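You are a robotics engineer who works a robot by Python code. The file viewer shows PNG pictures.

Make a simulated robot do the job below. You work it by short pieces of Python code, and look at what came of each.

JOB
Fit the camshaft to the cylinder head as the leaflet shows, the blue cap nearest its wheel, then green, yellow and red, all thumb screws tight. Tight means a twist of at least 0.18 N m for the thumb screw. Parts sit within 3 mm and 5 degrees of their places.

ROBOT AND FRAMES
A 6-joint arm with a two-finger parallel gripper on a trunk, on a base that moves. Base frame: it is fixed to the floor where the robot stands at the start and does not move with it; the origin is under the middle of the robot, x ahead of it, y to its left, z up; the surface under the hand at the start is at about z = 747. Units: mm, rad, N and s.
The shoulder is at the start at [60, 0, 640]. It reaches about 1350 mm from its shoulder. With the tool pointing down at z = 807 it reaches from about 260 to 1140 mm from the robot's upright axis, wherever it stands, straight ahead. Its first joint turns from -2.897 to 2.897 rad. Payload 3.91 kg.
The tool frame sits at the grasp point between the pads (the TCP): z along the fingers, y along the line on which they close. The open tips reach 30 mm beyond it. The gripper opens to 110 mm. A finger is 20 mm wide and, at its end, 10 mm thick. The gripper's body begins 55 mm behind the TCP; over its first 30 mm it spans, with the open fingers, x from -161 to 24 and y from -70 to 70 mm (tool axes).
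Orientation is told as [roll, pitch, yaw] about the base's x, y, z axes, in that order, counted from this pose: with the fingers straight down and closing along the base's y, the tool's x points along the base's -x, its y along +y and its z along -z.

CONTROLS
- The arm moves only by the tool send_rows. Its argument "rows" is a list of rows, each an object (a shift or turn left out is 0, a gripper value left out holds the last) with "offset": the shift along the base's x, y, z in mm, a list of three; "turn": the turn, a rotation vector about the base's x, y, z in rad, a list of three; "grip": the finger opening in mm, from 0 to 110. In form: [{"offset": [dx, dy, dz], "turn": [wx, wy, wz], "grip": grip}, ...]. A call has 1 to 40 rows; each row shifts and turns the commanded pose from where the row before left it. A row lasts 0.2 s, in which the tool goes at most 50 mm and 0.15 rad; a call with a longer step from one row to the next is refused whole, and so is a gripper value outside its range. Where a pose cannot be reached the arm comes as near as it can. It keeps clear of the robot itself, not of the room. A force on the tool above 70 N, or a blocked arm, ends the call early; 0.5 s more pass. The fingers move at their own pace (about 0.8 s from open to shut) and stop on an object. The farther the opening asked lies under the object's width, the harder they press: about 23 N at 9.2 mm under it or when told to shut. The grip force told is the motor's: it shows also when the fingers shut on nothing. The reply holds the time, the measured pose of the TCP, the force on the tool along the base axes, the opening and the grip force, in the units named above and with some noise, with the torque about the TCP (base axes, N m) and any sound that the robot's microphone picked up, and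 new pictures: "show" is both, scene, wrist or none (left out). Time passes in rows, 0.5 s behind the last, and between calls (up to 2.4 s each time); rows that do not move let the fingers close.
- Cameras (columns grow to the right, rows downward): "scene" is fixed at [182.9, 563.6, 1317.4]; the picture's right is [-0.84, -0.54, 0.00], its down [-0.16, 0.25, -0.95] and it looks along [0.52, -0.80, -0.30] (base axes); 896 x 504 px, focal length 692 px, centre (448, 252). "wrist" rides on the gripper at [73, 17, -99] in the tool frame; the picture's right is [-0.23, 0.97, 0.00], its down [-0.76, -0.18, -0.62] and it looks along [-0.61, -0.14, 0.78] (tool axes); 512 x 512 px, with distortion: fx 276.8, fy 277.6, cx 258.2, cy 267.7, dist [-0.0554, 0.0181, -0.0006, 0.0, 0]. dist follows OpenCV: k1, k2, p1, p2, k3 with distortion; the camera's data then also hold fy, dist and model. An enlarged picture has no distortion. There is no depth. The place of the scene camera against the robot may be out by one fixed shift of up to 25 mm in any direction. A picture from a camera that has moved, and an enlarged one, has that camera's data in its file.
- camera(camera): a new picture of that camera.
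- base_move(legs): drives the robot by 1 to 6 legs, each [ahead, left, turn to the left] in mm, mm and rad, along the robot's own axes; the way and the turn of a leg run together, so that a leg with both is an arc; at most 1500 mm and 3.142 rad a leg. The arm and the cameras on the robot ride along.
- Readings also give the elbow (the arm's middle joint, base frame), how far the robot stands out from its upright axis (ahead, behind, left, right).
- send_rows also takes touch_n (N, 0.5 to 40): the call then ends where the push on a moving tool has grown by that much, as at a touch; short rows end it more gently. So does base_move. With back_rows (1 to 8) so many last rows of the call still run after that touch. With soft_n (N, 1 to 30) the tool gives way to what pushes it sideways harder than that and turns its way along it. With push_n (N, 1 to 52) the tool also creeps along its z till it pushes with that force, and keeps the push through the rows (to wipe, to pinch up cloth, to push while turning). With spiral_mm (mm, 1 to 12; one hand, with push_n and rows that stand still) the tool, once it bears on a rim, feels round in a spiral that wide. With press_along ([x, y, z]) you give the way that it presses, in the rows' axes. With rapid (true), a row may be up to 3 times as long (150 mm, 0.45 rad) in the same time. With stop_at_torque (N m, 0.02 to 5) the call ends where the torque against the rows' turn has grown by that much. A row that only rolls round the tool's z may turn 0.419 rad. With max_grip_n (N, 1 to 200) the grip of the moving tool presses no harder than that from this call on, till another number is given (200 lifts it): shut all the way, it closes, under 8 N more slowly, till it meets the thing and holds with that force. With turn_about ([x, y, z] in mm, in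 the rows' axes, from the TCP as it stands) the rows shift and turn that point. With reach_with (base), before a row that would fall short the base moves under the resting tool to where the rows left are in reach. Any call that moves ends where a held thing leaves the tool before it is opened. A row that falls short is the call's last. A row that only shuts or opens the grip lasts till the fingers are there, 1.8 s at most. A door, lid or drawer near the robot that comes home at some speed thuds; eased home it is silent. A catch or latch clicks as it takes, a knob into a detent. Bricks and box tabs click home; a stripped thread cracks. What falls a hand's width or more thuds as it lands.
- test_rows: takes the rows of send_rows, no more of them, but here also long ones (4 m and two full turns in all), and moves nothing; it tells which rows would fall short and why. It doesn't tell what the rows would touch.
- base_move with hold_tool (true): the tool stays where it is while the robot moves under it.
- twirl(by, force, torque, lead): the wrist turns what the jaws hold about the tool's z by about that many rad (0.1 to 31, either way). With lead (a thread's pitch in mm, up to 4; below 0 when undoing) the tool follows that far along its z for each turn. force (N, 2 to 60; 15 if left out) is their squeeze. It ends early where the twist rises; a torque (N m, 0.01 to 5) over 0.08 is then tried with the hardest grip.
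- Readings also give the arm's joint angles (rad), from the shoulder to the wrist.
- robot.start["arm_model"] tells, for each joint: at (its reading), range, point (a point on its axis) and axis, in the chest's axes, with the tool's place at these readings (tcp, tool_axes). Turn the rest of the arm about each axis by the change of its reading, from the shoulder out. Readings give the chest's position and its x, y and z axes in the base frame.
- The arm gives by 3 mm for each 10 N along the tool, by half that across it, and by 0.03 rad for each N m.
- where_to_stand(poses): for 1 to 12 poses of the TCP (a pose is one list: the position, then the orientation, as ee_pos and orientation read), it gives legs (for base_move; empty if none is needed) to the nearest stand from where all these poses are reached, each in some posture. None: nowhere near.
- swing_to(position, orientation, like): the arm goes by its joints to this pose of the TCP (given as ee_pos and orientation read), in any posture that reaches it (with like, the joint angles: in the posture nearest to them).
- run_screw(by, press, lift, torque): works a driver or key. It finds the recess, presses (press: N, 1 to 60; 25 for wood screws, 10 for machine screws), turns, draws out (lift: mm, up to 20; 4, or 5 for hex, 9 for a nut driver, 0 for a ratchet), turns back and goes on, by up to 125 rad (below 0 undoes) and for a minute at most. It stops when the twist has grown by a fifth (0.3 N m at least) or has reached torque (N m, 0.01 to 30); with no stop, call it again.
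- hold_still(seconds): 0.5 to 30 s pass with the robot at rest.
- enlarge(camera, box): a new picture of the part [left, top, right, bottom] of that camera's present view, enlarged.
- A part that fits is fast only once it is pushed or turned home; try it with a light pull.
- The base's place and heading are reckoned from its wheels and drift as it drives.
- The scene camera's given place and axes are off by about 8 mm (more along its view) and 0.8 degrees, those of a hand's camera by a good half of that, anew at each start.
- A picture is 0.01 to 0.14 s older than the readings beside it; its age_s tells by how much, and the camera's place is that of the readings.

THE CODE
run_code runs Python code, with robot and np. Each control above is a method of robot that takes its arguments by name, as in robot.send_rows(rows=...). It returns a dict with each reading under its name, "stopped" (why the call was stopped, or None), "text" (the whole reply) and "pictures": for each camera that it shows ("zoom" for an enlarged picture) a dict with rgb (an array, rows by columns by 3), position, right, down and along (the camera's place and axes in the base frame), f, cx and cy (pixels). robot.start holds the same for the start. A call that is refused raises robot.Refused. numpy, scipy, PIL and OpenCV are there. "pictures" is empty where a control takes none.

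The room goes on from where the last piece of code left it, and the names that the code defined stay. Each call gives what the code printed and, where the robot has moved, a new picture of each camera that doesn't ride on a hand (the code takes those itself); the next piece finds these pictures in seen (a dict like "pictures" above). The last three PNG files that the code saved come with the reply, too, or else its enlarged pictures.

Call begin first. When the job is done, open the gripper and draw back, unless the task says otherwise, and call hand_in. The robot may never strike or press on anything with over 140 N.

Request:
begin()

```text
The code runs in /workdir/runs/start0.
clock: 0.0
ee_pos: [314.6, -474.6, 1031.1]
orientation: [0.001, 0.001, 0.0]
wrist_force: [0.2, -0.7, 0.0]
moment: [0.01, -0.01, -0.01]
grip_width: 110.0
grasp_force: 0.1
joint angles: [1.08, -0.098, 0.0, 1.747, 0.0, 1.492, -1.079]
elbow: [57.6, 8.4, 1232.9]
robot x, y, heading: [-0.8, 3.8, 0.003]
stands out: [478.0, 305.0, 305.0, 545.0]
chest position: [61.7, -1.0, 638.1]
chest axes: [[1.0, 0.0, -0.0017], [0.0, 1.0, 0.0014], [0.0017, -0.0014, 1.0]]
at 0 s; pictures: scene
```

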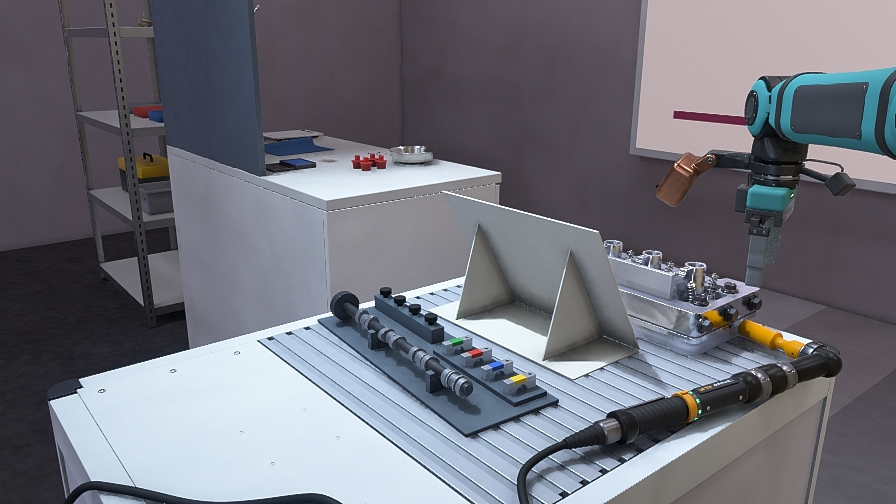

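```python
import cv2, json
from PIL import Image
print(robot.start.keys())
for k,v in robot.start.items():
    if k not in('pictures','text'): print(k,v)
print({k:v for k,v in robot.start['pictures']['scene'].items() if k!='rgb'})
r=robot.camera(camera='wrist')
print(r['text'])
p=r['pictures']['wrist']
print({k:v for k,v in p.items() if k!='rgb'})
Image.fromarray(p['rgb']).save('w.png')
r=robot.enlarge(camera='scene',box=[300,260,580,450]); Image.fromarray(r['pictures']['zoom']['rgb']).save('z1.png')
r=robot.enlarge(camera='scene',box=[570,210,850,390]); Image.fromarray(r['pictures']['zoom']['rgb']).save('z2.png')
```

```text
dict_keys(['stopped', 'text', 'clock', 'ee_pos', 'orientation', 'wrist_force', 'moment', 'grip_width', 'grasp_force', 'joint angles', 'elbow', 'robot x, y, heading', 'stands out', 'chest position', 'chest axes', 'pictures', 'arm_model'])
stopped None
clock 0.0
ee_pos [314.6, -474.6, 1031.1]
orientation [0.001, 0.001, 0.0]
wrist_force [0.2, -0.7, 0.0]
moment [0.01, -0.01, -0.01]
grip_width 110.0
grasp_force 0.1
joint angles [1.08, -0.098, 0.0, 1.747, 0.0, 1.492, -1.079]
elbow [57.6, 8.4, 1232.9]
robot x, y, heading [-0.8, 3.8, 0.003]
stands out [478.0, 305.0, 305.0, 545.0]
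chest position [61.7, -1.0, 638.1]
chest axes [[1.0, 0.0, -0.0017], [0.0, 1.0, 0.0014], [0.0017, -0.0014, 1.0]]
arm_model {'at': [1.08001, -0.09861, 0.0, 1.74673, 0.00052, 1.49208, -1.07949], 'range': [[-2.86234, 2.86234], [-1.46608, 2.05949], [0.0, 0.0], [0.03491, 2.56563], [-2.86234, 2.86234], [-2.00713, 2.00713], [-3.00197, 3.00197]], 'point': [[-0.8, 0.7, -149.4], [-1.1, 0.9, 0.6], [-9.6, 16.6, 177.6], [-7.9, 12.6, 595.1], [76.0, -144.5, 628.0], [250.9, -471.7, 600.0], [251.1, -471.8, 530.0]], 'axis': [[0.0017, -0.0014, -1.0], [0.8819, 0.4714, 0.0008], [0.0, 0.0, 0.0], [0.8819, 0.4714, 0.0008], [0.4701, -0.8794, -0.0753], [0.882, 0.4713, 0.0014], [0.0028, -0.0022, -1.0]], 'slides': [False, False, False, False, False, False, False], 'tcp': [251.5, -472.1, 395.0], 'tool_axes': [[-1.0, 0.0005, -0.0028], [0.0005, 1.0, -0.0022], [0.0028, -0.0022, -1.0]]}
{'position': array([ 182.9,  563.6, 1317.4]), 'right': array([-0.8408, -0.5413,  0.    ]), 'down': array([-0.1623,  0.2521, -0.954 ]), 'along': array([ 0.5164, -0.8021, -0.2998]), 'f': 692.4, 'cx': 448.0, 'cy': 252.0, 'age_s': 0.047}
taken
{'position': array([ 240.4, -458.2, 1130. ]), 'right': array([ 0.2265,  0.974 , -0.    ]), 'down': array([ 0.7625, -0.1773,  0.6222]), 'along': array([ 0.606 , -0.1409, -0.7828]), 'f': 276.8, 'cx': 258.2, 'cy': 267.7, 'fy': 277.6, 'dist': array([-0.0554,  0.0181, -0.0006,  0.    ,  0.    ]), 'model': 'radial', 'age_s': 0.041}
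at 0 s; pictures: w.png, z1.png, z2.png
```

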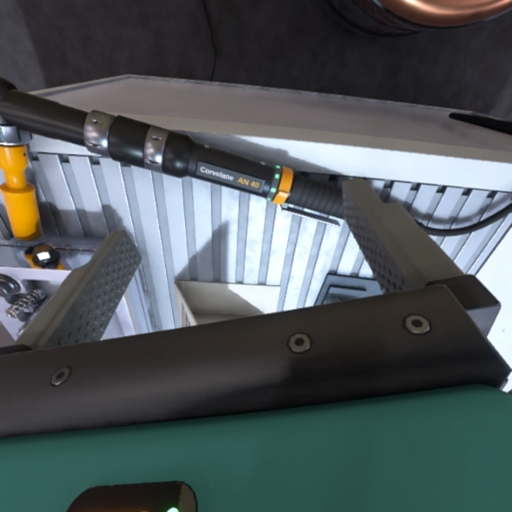

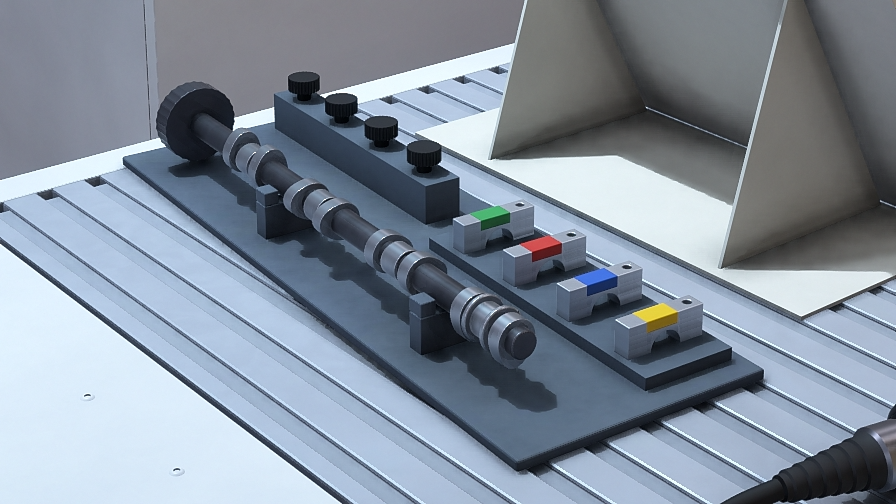

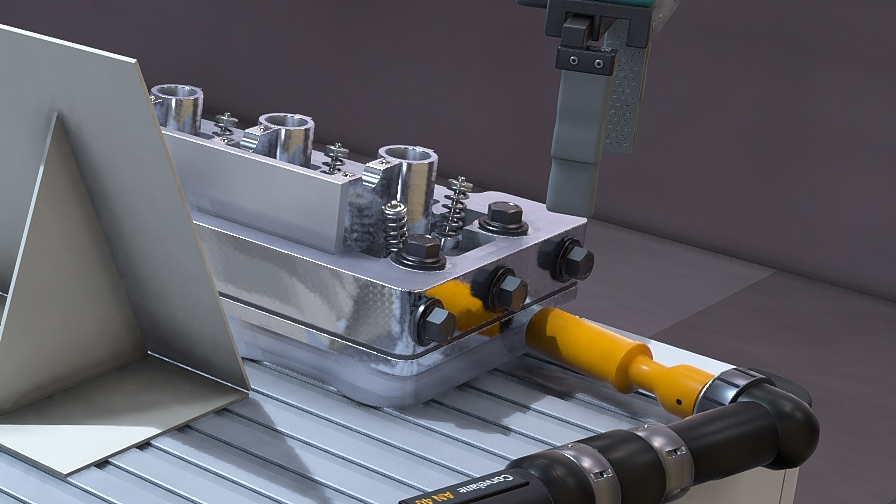

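```python
from scipy.spatial.transform import Rotation as Rot
R0=np.diag([-1.,1,-1])
def Rof(o): return Rot.from_euler('xyz',o).as_matrix()@R0
def oof(R): return Rot.from_matrix(R@R0.T).as_euler('xyz')
def ray(p,u,v):
    if 'dist' in p and p['dist'] is not None:
        K=np.array([[p['f'],0,p['cx']],[0,p.get('fy',p['f']),p['cy']],[0,0,1]])
        x,y=cv2.undistortPoints(np.array([[[u,v]]],float),K,np.array(p['dist'],float))[0,0]
    else:
        x,y=(u-p['cx'])/p['f'],(v-p['cy'])/p['f']
    d=np.array(p['along'])+x*np.array(p['right'])+y*np.array(p['down'])
    return np.array(p['position'],float),d/np.linalg.norm(d)
def onz(p,u,v,z):
    o,d=ray(p,u,v); return o+d*(z-o[2])/d[2]
def proj(p,X):
    X=np.atleast_2d(np.array(X,float))-p['position']
    c=np.stack([X@p['right'],X@p['down'],X@p['along']],1)
    x,y=c[:,0]/c[:,2],c[:,1]/c[:,2]
    if 'dist' in p and p['dist'] is not None:
        k1,k2,p1,p2,k3=p['dist']; r2=x*x+y*y; s=1+k1*r2+k2*r2*r2+k3*r2**3
        x,y=x*s+2*p1*x*y+p2*(r2+2*x*x), y*s+p1*(r2+2*y*y)+2*p2*x*y
    return np.stack([p['cx']+p['f']*x,p['cy']+p.get('fy',p['f'])*y],1)
def tri(obs):
    A=np.zeros((3,3));b=np.zeros(3);rs=[]
    for p,u,v in obs:
        o,d=ray(p,u,v);M=np.eye(3)-np.outer(d,d);A+=M;b+=M@o;rs.append((o,M))
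    X=np.linalg.solve(A,b)
    return X,[round(float(np.linalg.norm(M@(X-o))),2) for o,M in rs]
np.set_printoptions(precision=3,suppress=True,linewidth=150)
S=robot.start['pictures']['scene']
for n,(u,v,z) in dict(wheel=(344,305,790),shaftend=(465,389,790),screw1=(386,291,800),screw4=(431,316,800),green=(454,342,780),yellow=(516,379,780),
   standc1=(575,380,747),standc2=(638,350,747),standc3=(430,311,747),head1=(700,318,830),head2=(758,289,830),headbot=(692,355,747),tc=(50,400,747),tc2=(838,352,747),runner=(825,360,775),runner2=(600,435,775)).items():
    print(n,onz(S,u,v,z))
```

```text
wheel [1074.48  -428.745  790.   ]
shaftend [ 683.402 -262.765  790.   ]
screw1 [1035.46 -518.56  800.  ]
screw4 [ 879.081 -457.26   800.   ]
green [ 801.726 -417.891  780.   ]
yellow [ 640.246 -352.119  780.   ]
standc1 [ 580.82  -460.355  747.   ]
standc2 [ 527.515 -636.629  747.   ]
standc3 [ 967.84  -583.732  747.   ]
head1 [ 426.04  -652.701  830.   ]
head2 [ 365.319 -868.922  830.   ]
headbot [ 435.95  -670.073  747.   ]
tc [1275.661   68.672  747.   ]
tc2 [ 208.152 -831.934  747.   ]
runner [ 223.142 -715.014  775.   ]
runner2 [ 466.833 -275.933  775.   ]
at 0 s; pictures: none, as the robot has not moved
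```

```python
st={'r':robot.start}
def upd(r):
    if 'ee_pos' in r: st['r']=r
    return r
def pos(): return np.array(st['r']['ee_pos'],float)
def Rn(): return Rof(st['r']['orientation'])
def brief(r=None):
    r=r or st['r']
    print('pos',r['ee_pos'],'ori',r['orientation'],'F',r['wrist_force'],'M',r['moment'],'w',r['grip_width'],'gf',r['grasp_force'],'stop',r['stopped'],'t',r['clock'])
def mkrows(dp,dw,step=40,astep=0.12,grip=None,minn=1):
    dp=np.array(dp,float);dw=np.array(dw,float)
    n=int(max(minn,np.ceil(np.linalg.norm(dp)/step),np.ceil(np.linalg.norm(dw)/astep)))
    rows=[{'offset':(dp/n).tolist(),'turn':(dw/n).tolist()} for i in range(n)]
    if grip is not None:
        for r in rows: r['grip']=grip
    return rows
def send(rows,**k):
    while rows:
        r=upd(robot.send_rows(rows=rows[:40],**k)); rows=rows[40:]
        if r['stopped']: 
            print('STOPPED',r['stopped']); break
    return r
def rel(dp=(0,0,0),dw=(0,0,0),step=40,astep=0.12,grip=None,**k):
    return send(mkrows(dp,dw,step,astep,grip),**k)
def goto(p=None,o=None,step=40,astep=0.12,grip=None,**k):
    dp=np.zeros(3) if p is None else np.array(p,float)-pos()
    if o is None: dw=np.zeros(3)
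    else:
        R=Rof(o) if np.ndim(o)==1 else o
        dw=Rot.from_matrix(R@Rn().T).as_rotvec()
    return rel(dp,dw,step,astep,grip,**k)
def test(p=None,o=None):
    dp=np.zeros(3) if p is None else np.array(p,float)-pos()
    dw=np.zeros(3) if o is None else Rot.from_matrix((Rof(o) if np.ndim(o)==1 else o)@Rn().T).as_rotvec()
    print(robot.test_rows(rows=[{'offset':dp.tolist(),'turn':dw.tolist()}])['text'])
P={}
def wshot(name,save=True,scale=2):
    p=robot.camera(camera='wrist')['pictures']['wrist']; p['tcp']=pos(); p['R']=Rn(); P[name]=p
    if save: Image.fromarray(p['rgb']).resize((512*scale,512*scale),Image.LANCZOS).save(name+'.png')
    return p
def zoom(name,box,cam='wrist',save=True):
    p=robot.enlarge(camera=cam,box=[int(b) for b in box])['pictures']['zoom']; p['tcp']=pos(); p['R']=Rn(); P[name]=p
    if save: Image.fromarray(p['rgb']).save(name+'.png')
    return p
goto([314,-474,1200]); brief()
test([520,-600,1200],[0,0,0])
goto([520,-600,1200],[0,0,0],grip=110); brief()
wshot('o1')
```

```text
pos [312.6, -473.4, 1202.3] ori [0.002, 0.002, 0.0] F [-0.6, -0.3, -0.1] M [0.04, -0.02, -0.01] w 110.0 gf 0.0 stop None t 2.4
every row is in reach
pos [520.4, -598.6, 1199.6] ori [0.002, 0.002, 0.0] F [-0.3, -0.4, -0.6] M [-0.02, 0.02, -0.04] w 110.0 gf 0.0 stop None t 4.4
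at 4 s; pictures: scene, o1.png
```

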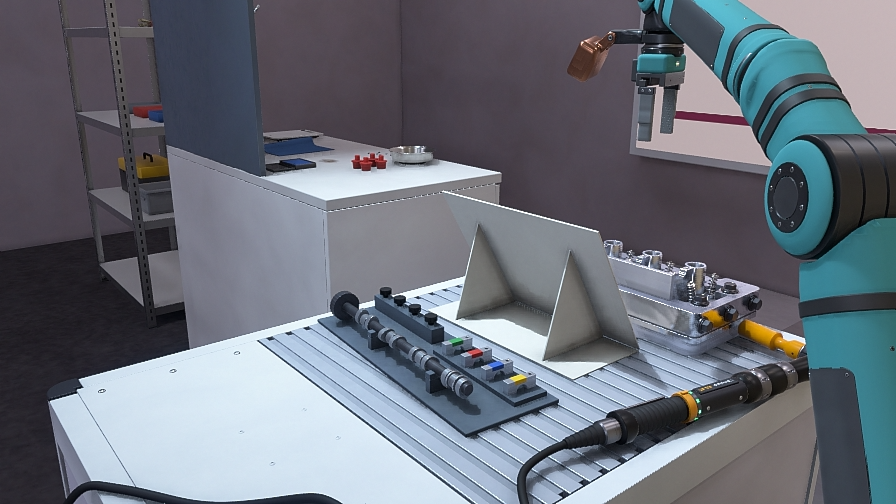

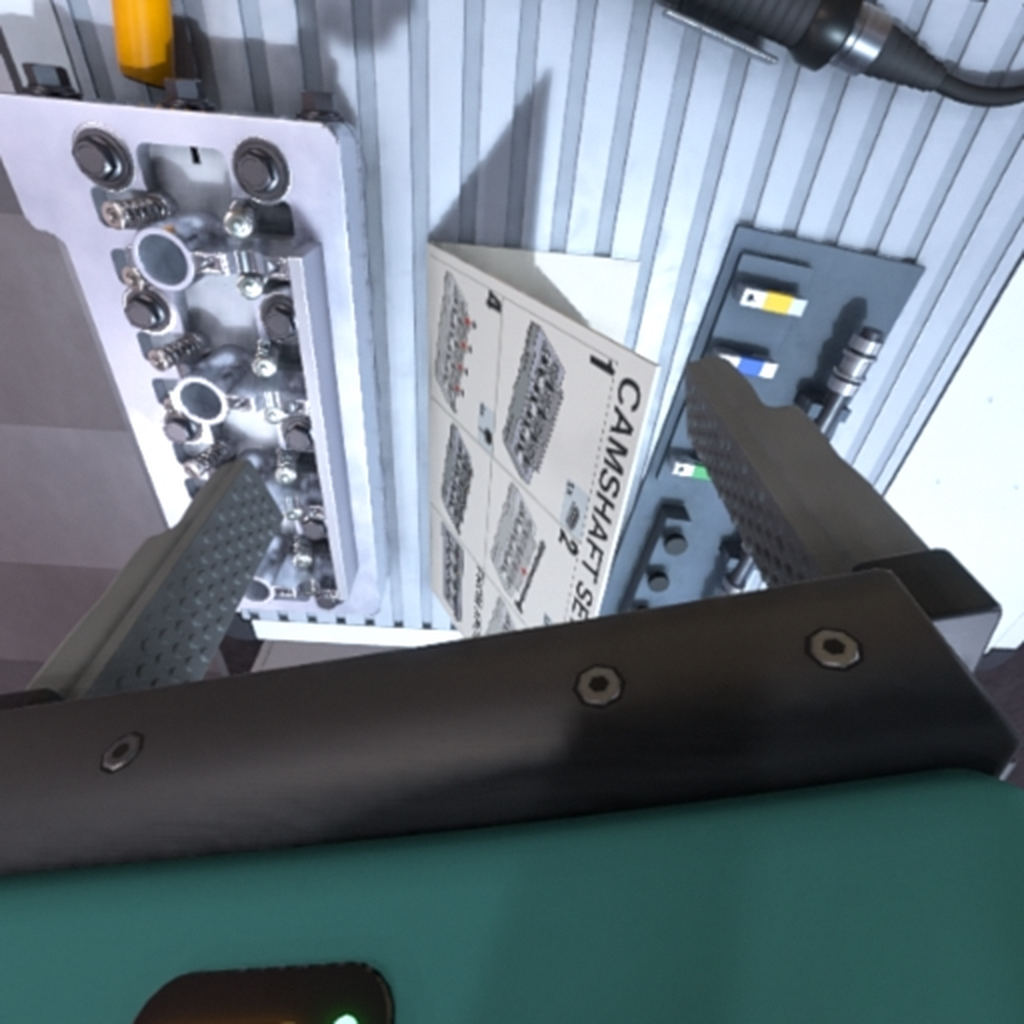

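```python
CAM=np.array([73,17,-99.])
def camgoto(c,o,**k):
    R=Rof(o); return goto(np.array(c)-R@CAM,o,**k)
o=[0,-0.35,1.3]; c=np.array([600,-940,1170.])
test(c-Rof(o)@CAM,o)
goto([560,-800,1200],[0,0,0.9]); 
camgoto(c,o); brief(); print(st['r']['joint angles'])
wshot('o2')
```

```text
would fall short: row 1 (row 1: joint 5 at its end (1 is at the shoulder); short by 193.0 mm and 0.89 rad; no clear posture reaches the last pose from here; it does with the base 0.0 mm ahead and -300.0 to the left; with reach_with the robot looks for a place from which the rows are in reach)
pos [541.7, -679.8, 1189.6] ori [-0.004, -0.03, 0.376] F [0.1, 0.0, 0.4] M [-0.01, 0.0, 0.01] w 110.0 gf 0.1 stop None t 6.3
[0.963, 0.553, 0.0, 0.569, 0.033, 2.002, -1.326]
at 6 s; pictures: scene, o2.png
```

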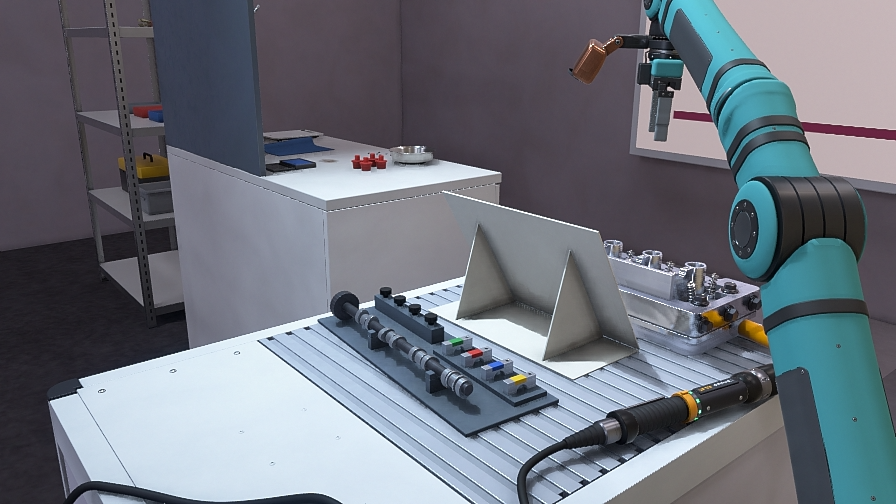

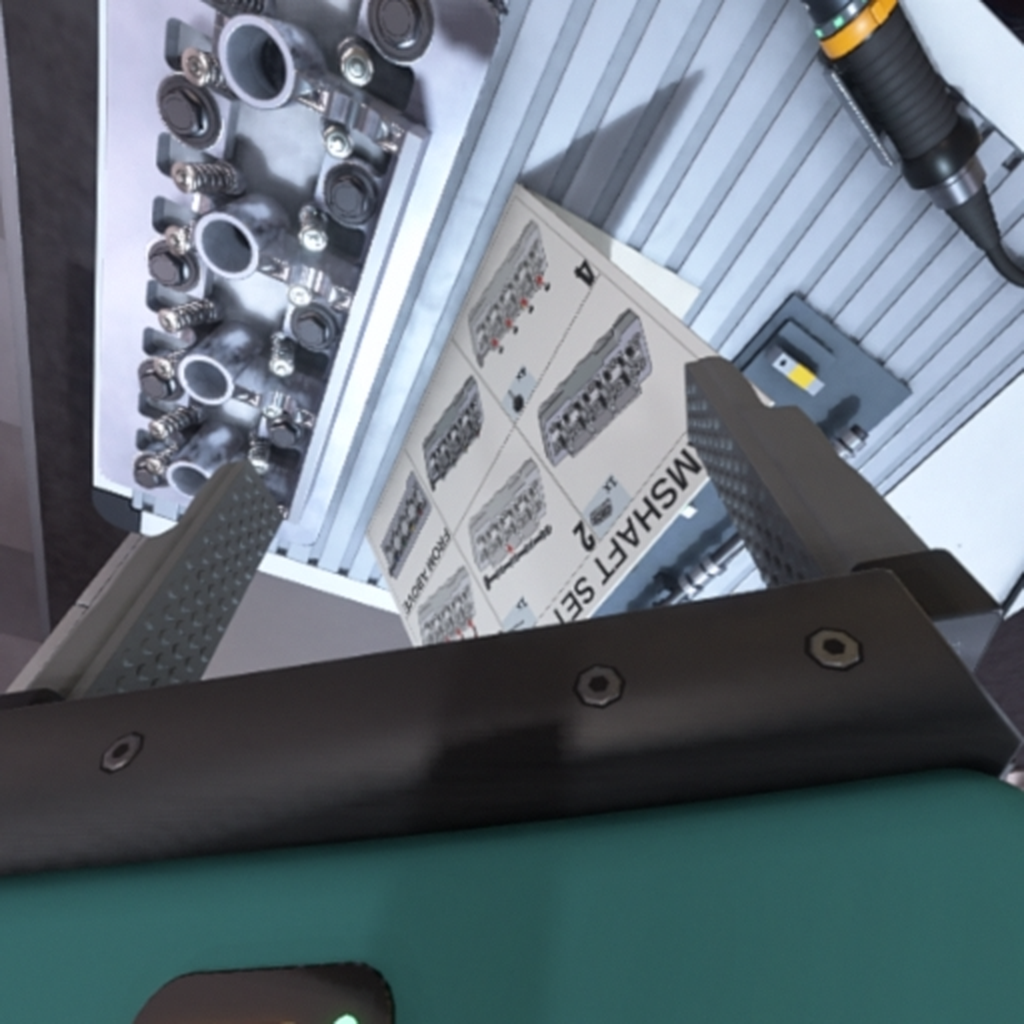

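```python
goto([420,-560,1180],[0,0,0]); goto([120,-560,1150],[0,0,-0.5]); brief(); print(st['r']['stands out'])
wshot('o3')
for u,v in [(640,492),(830,378),(760,418)]: 
    X=onz(S,u,v,747); print(X, X[:2]@[.92,-.39])
print('stand top',tri([(S,600,232),(P['o1'],329,182)]))
print('stand bottom',tri([(S,638,350),(P['o1'],214.5,121)]))
print('tray corner',tri([(S,558,399),(P['o1'],369,113)]),tri([(S,467,435),(P['o1'],462,133)]))
```

```text
pos [122.6, -562.7, 1150.0] ori [0.002, 0.005, -0.507] F [-0.9, -0.3, 0.1] M [0.0, -0.02, -0.02] w 110.0 gf 0.1 stop None t 10.6
[305.0, 305.0, 305.0, 680.0]
[ 388.263 -218.812  747.   ] 442.5389583946105
[ 210.603 -707.39   747.   ] 469.6372430508829
[ 289.334 -500.075  747.   ] 461.21701152892916
stand top (array([ 579.322, -530.29 ,  996.505]), [0.16, 0.16])
stand bottom (array([ 535.056, -682.493,  725.271]), [5.44, 5.44])
tray corner (array([ 582.26 , -402.155,  735.527]), [3.68, 3.68]) (array([ 654.237, -225.699,  736.043]), [2.51, 2.51])
at 11 s; pictures: scene, o3.png
```

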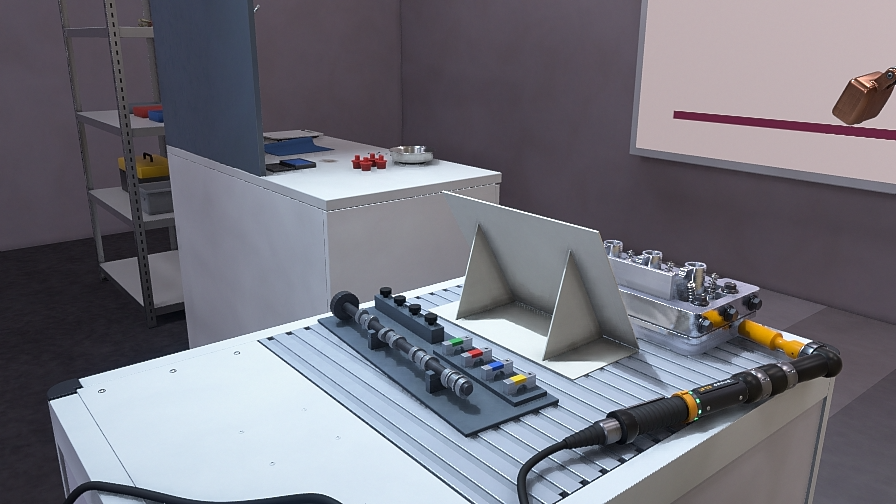

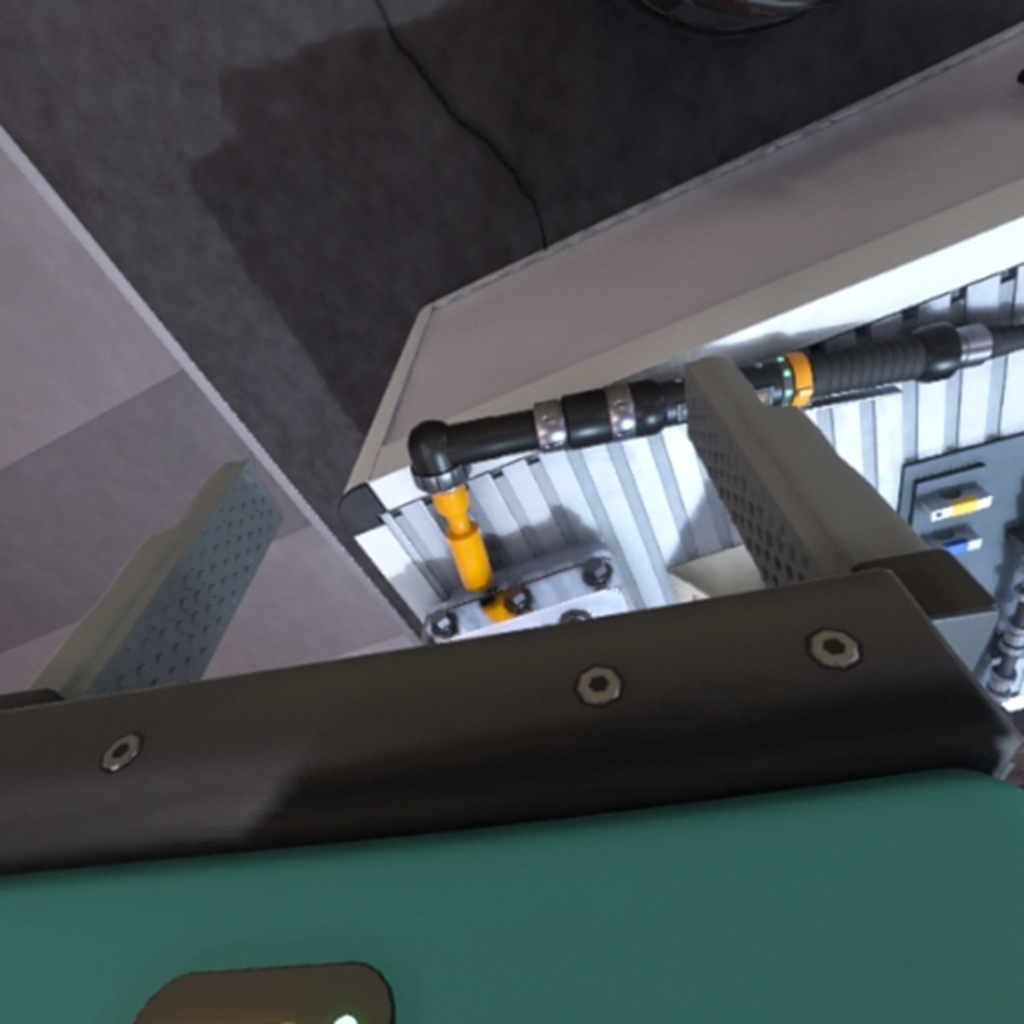

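```python
p=P['o3']
for u,v,z in [(430,305,0),(1020,22,0),(370,485,735),(1020,215,735),(1020,262,735),(345,500,735),(420,635,735)]:
    print(u,v,onz(p,u/2,v/2,z))
print(tri([(S,838,352),(p,345/2,500/2)]))
p=P['o1']
for u,v,z in [(738,226,738),(924,266,738),(429,242,730),(640,262,730),(372,0,730),(392,620,730),(775,297,765),(690,470,765)]:
    print(u,v,onz(p,u/2,v/2,z))
```

```text
430 305 [ 196.829 -883.819    0.   ]
1020 22 [548.343 207.574   0.   ]
370 485 [ 205.944 -856.855  735.   ]
1020 215 [ 397.242 -243.733  735.   ]
1020 262 [ 437.503 -252.497  735.   ]
345 500 [ 199.529 -893.816  735.   ]
420 635 [ 407.355 -999.548  735.   ]
(array([ 207.338, -910.091,  714.158]), [2.38, 2.38])
738 226 [ 578.005 -404.076  738.   ]
924 266 [ 650.926 -228.14   738.   ]
429 242 [ 529.035 -682.815  730.   ]
640 262 [ 591.158 -493.261  730.   ]
372 0 [ 359.34  -671.659  730.   ]
392 620 [ 999.561 -900.358  730.   ]
775 297 [ 639.826 -378.57   765.   ]
690 470 [ 812.543 -464.676  765.   ]
at 11 s; pictures: none, as the robot has not moved
```

```python
goto([350,-350,1180],[0,0,0])
r=upd(robot.base_move(legs=[[-45,-385,0]])); print(r['text'])
print({k:v for k,v in r['pictures']['scene'].items() if k!='rgb'})
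nn=np.array([0.955,-0.298,0]); tt=np.array([0.298,0.955,0])
def W(n,t,z): return nn*n+tt*t+np.array([0,0,z])
for pitch in (0,-0.3,-0.5):
  for z in (1050,1100):
    o=[0,pitch,1.5]; c=W(880,-700,z); print(pitch,z,c-Rof(o)@CAM); test(c-Rof(o)@CAM,o)
```

```text
clock: 15.9
ee_pos: [302.9, -734.2, 1181.2]
orientation: [-0.001, 0.002, 0.0]
wrist_force: [-0.3, -0.3, -0.6]
moment: [0.06, 0.0, 0.0]
grip_width: 110.0
grasp_force: 0.0
joint angles: [0.878, -0.206, 0.0, 1.569, -0.002, 1.775, -0.88]
elbow: [-35.8, -328.1, 1233.4]
robot x, y, heading: [-47.1, -385.4, 0.002]
stands out: [513.0, 305.0, 305.0, 418.0]
chest position: [13.1, -385.2, 639.3]
chest axes: [[1.0, -0.001, -0.0016], [0.001, 1.0, 0.0008], [0.0016, -0.0008, 1.0]]
{'position': array([ 182.9,  563.6, 1317.4]), 'right': array([-0.841, -0.541,  0.   ]), 'down': array([-0.162,  0.252, -0.954]), 'along': array([ 0.516, -0.802, -0.3  ]), 'f': 692.4, 'cx': 448.0, 'cy': 252.0, 'age_s': 0.035}
0 1050 [ 653.921 -859.125  951.   ]
every row is in reach
0 1100 [ 653.921 -859.125 1001.   ]
every row is in reach
-0.3 1050 [ 655.76  -833.194  976.995]
every row is in reach
-0.3 1100 [ 655.76  -833.194 1026.995]
every row is in reach
-0.5 1050 [ 656.646 -820.695  998.117]
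every row is in reach
-0.5 1100 [ 656.646 -820.695 1048.117]
every row is in reach
at 16 s; pictures: scene
```

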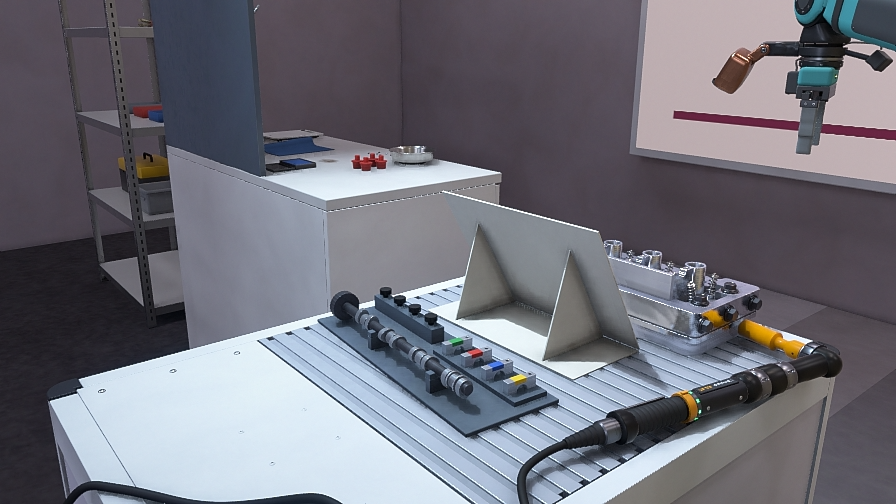

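```python
goto([600,-830,1150],[0,0,1.0])
o=[0,-0.5,1.5]; camgoto(W(900,-720,1100),o); brief(); print(st['r']['joint angles'])
p=wshot('o4',save=False)
Image.fromarray(p['rgb'][::-1,::-1]).resize((1024,1024),Image.LANCZOS).save('o4.png')
```

```text
pos [669.0, -848.6, 1045.3] ori [-0.01, -0.503, 1.493] F [0.0, -0.1, 0.7] M [-0.02, 0.04, 0.0] w 110.0 gf 0.1 stop None t 20.0
[0.714, 0.464, 0.0, 1.044, 0.429, 1.906, -2.121]
at 20 s; pictures: scene, o4.png
```

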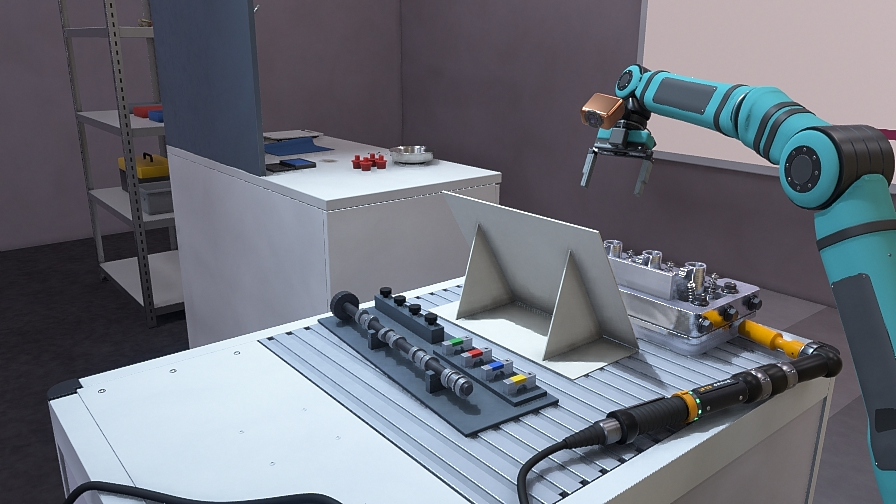

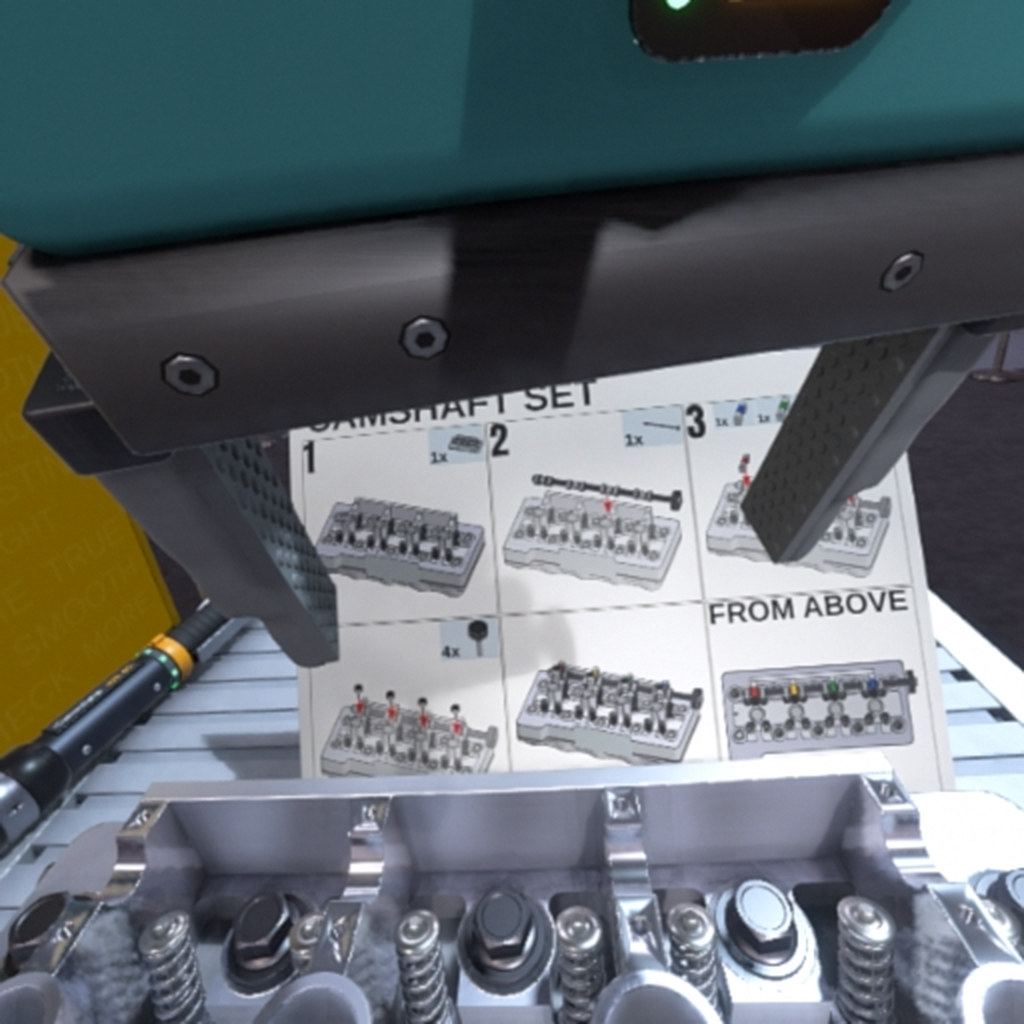

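```python
def zf(name,x0,y0,x1,y1):
    # box in flipped 1024 px picture
    p=zoom(name,[512-x1/2,512-y1/2,512-x0/2,512-y0/2],save=False)
    Image.fromarray(p['rgb'][::-1,::-1]).resize((1024,1024),Image.LANCZOS).save(name+'.png'); print(p['rgb'].shape)
    return p
zf('l1',700,580,940,820); zf('l2',490,400,710,620); zf('l3',495,600,715,820)
```

```text
(512, 512, 3)
(512, 512, 3)
(512, 512, 3)
at 20 s; pictures: l1.png, l2.png, l3.png
```

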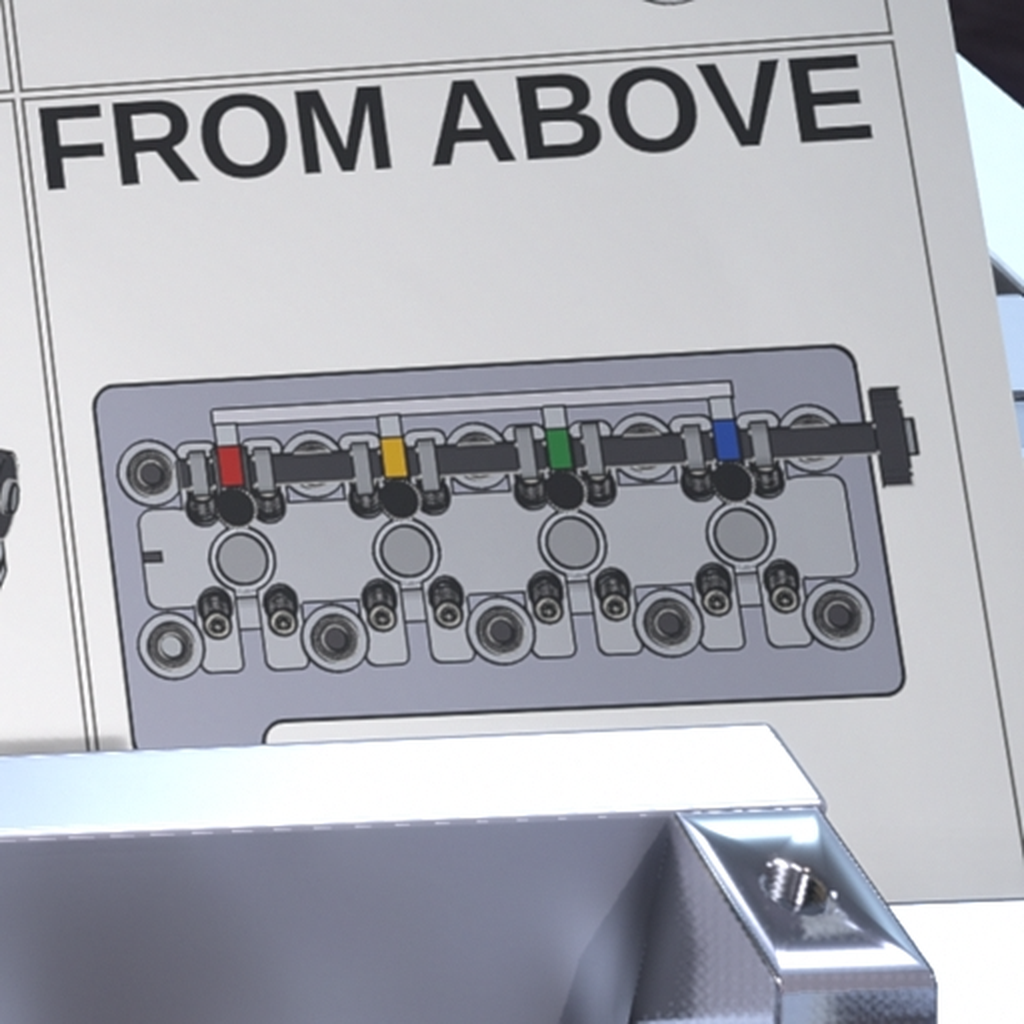

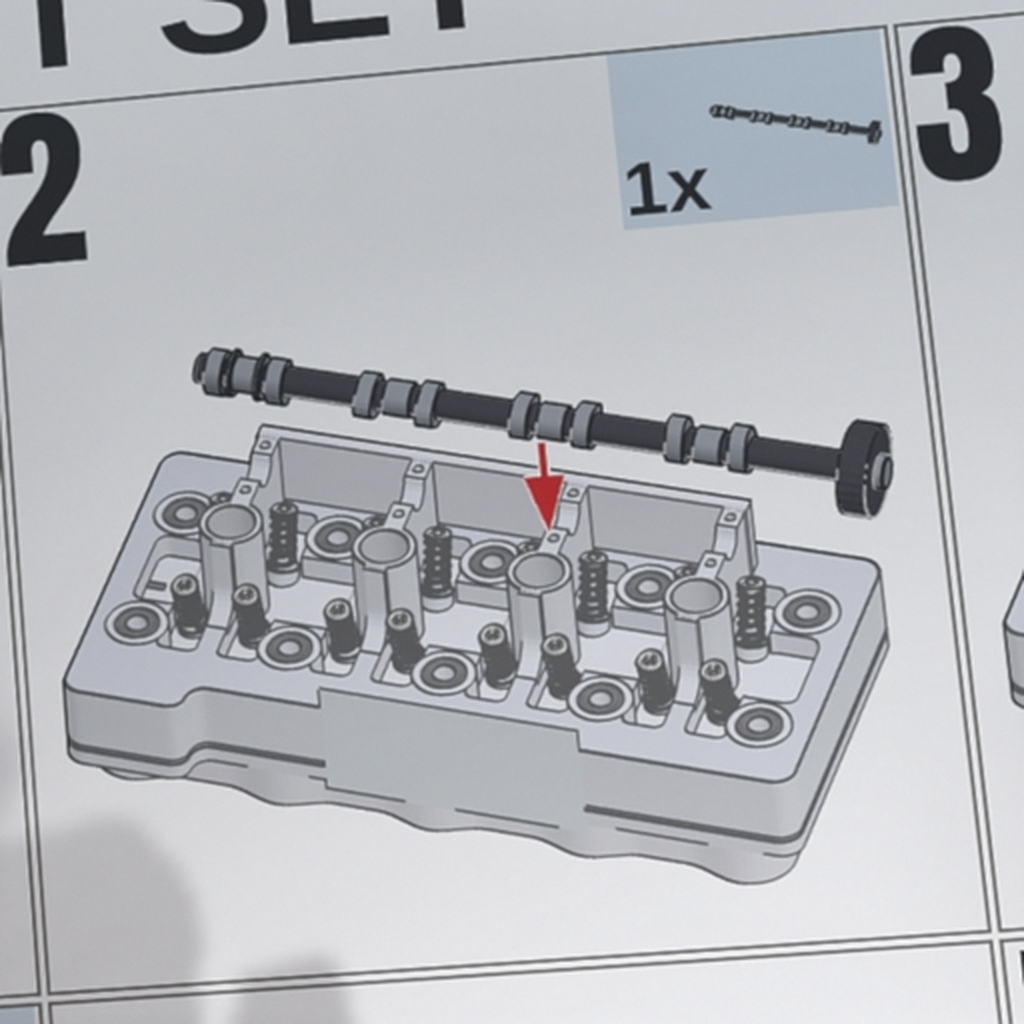

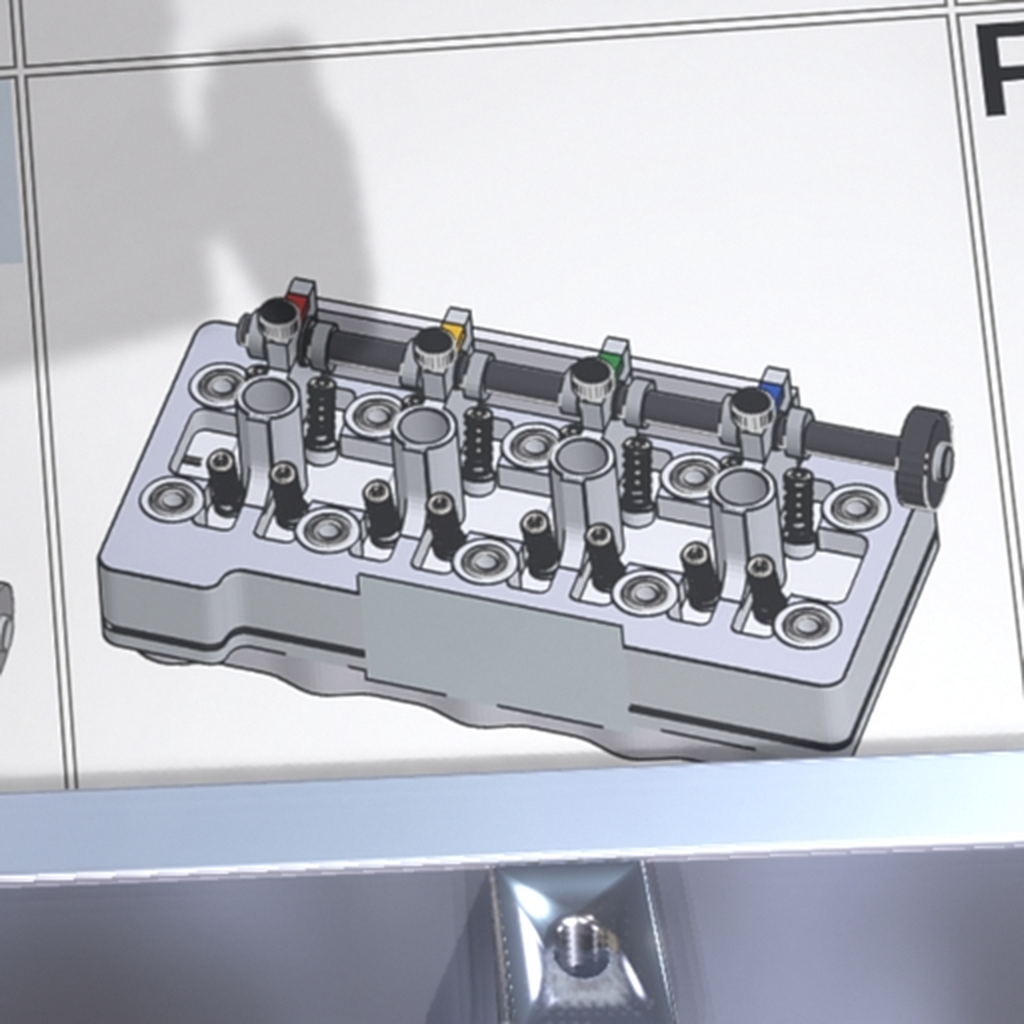

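```python
zf('l0',290,400,510,620)
o=[0,-0.45,1.5]; camgoto(W(985,-680,1130),o); brief()
p=wshot('o5',save=False)
Image.fromarray(p['rgb'][::-1,::-1]).resize((1024,1024),Image.LANCZOS).save('o5.png')
```

```text
(512, 512, 3)
pos [761.9, -833.2, 1071.5] ori [0.0, -0.448, 1.501] F [-0.2, 0.6, -0.3] M [0.0, 0.01, -0.03] w 110.0 gf 0.0 stop None t 21.3
at 21 s; pictures: scene, l0.png, o5.png
```

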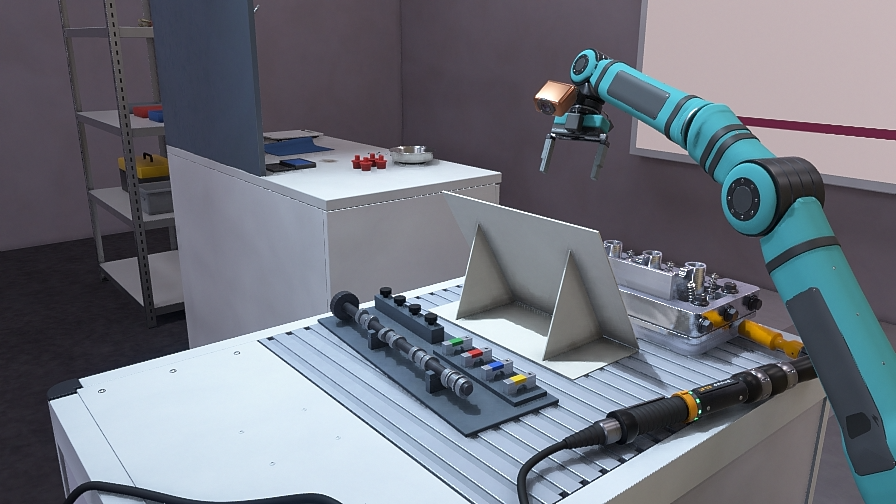

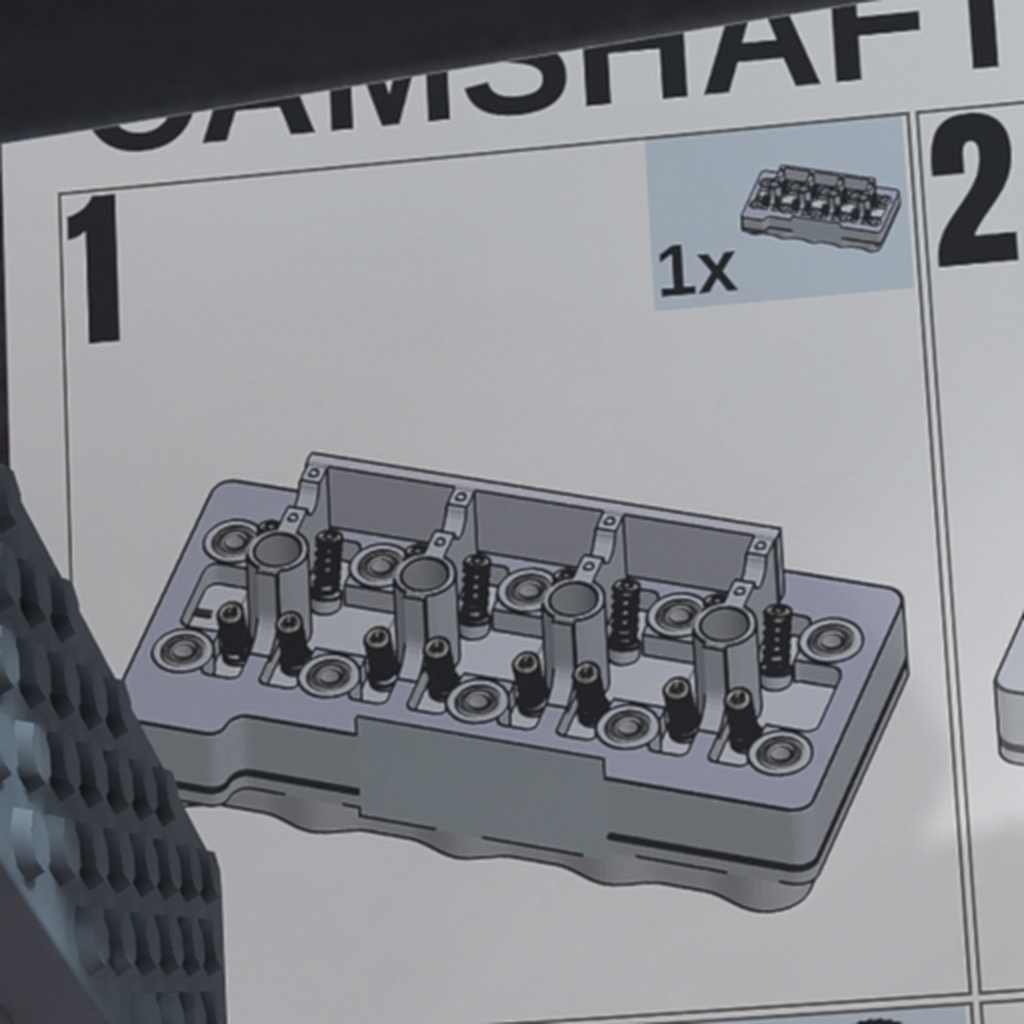

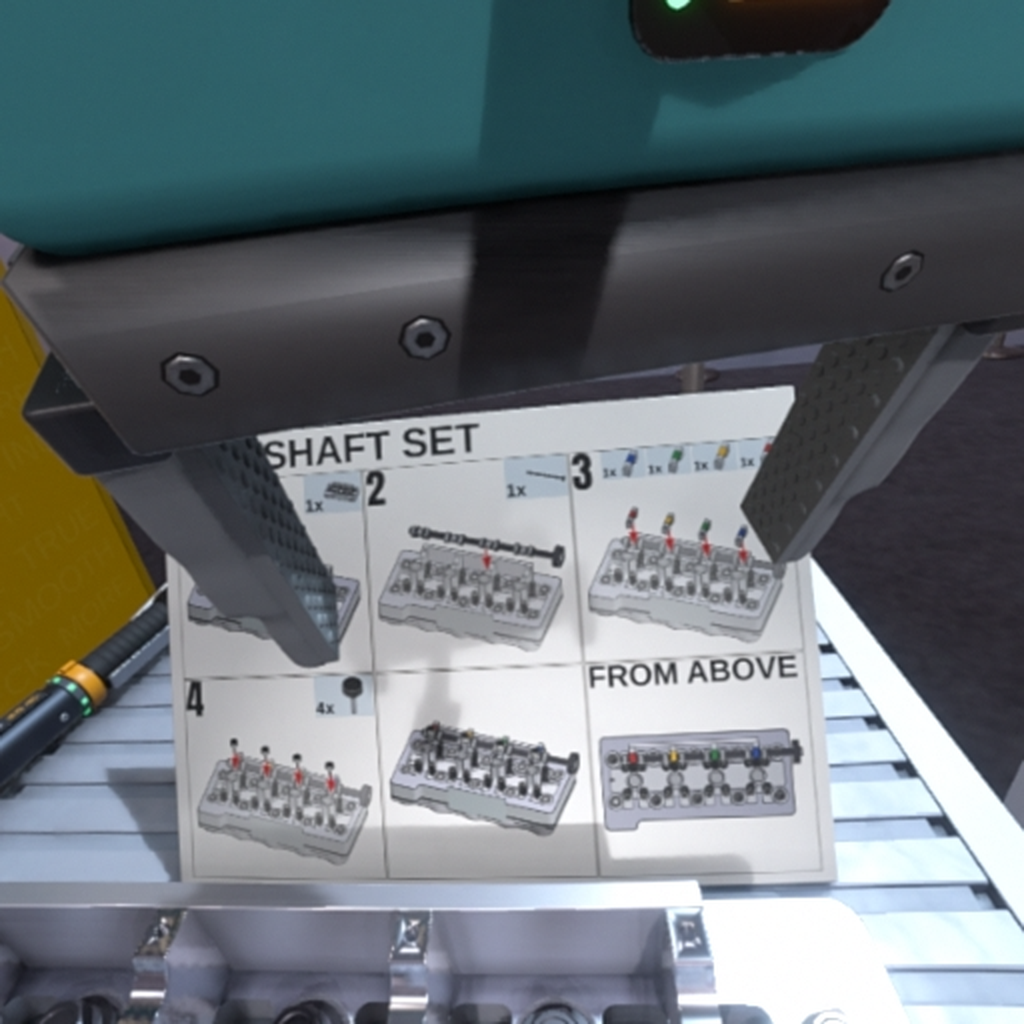

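```python
zf('l1',570,430,800,660); zf('l2',590,430,750,590); zf('l3',180,665,390,875)
```

```text
(512, 512, 3)
(512, 512, 3)
(512, 512, 3)
at 21 s; pictures: l1.png, l2.png, l3.png
```

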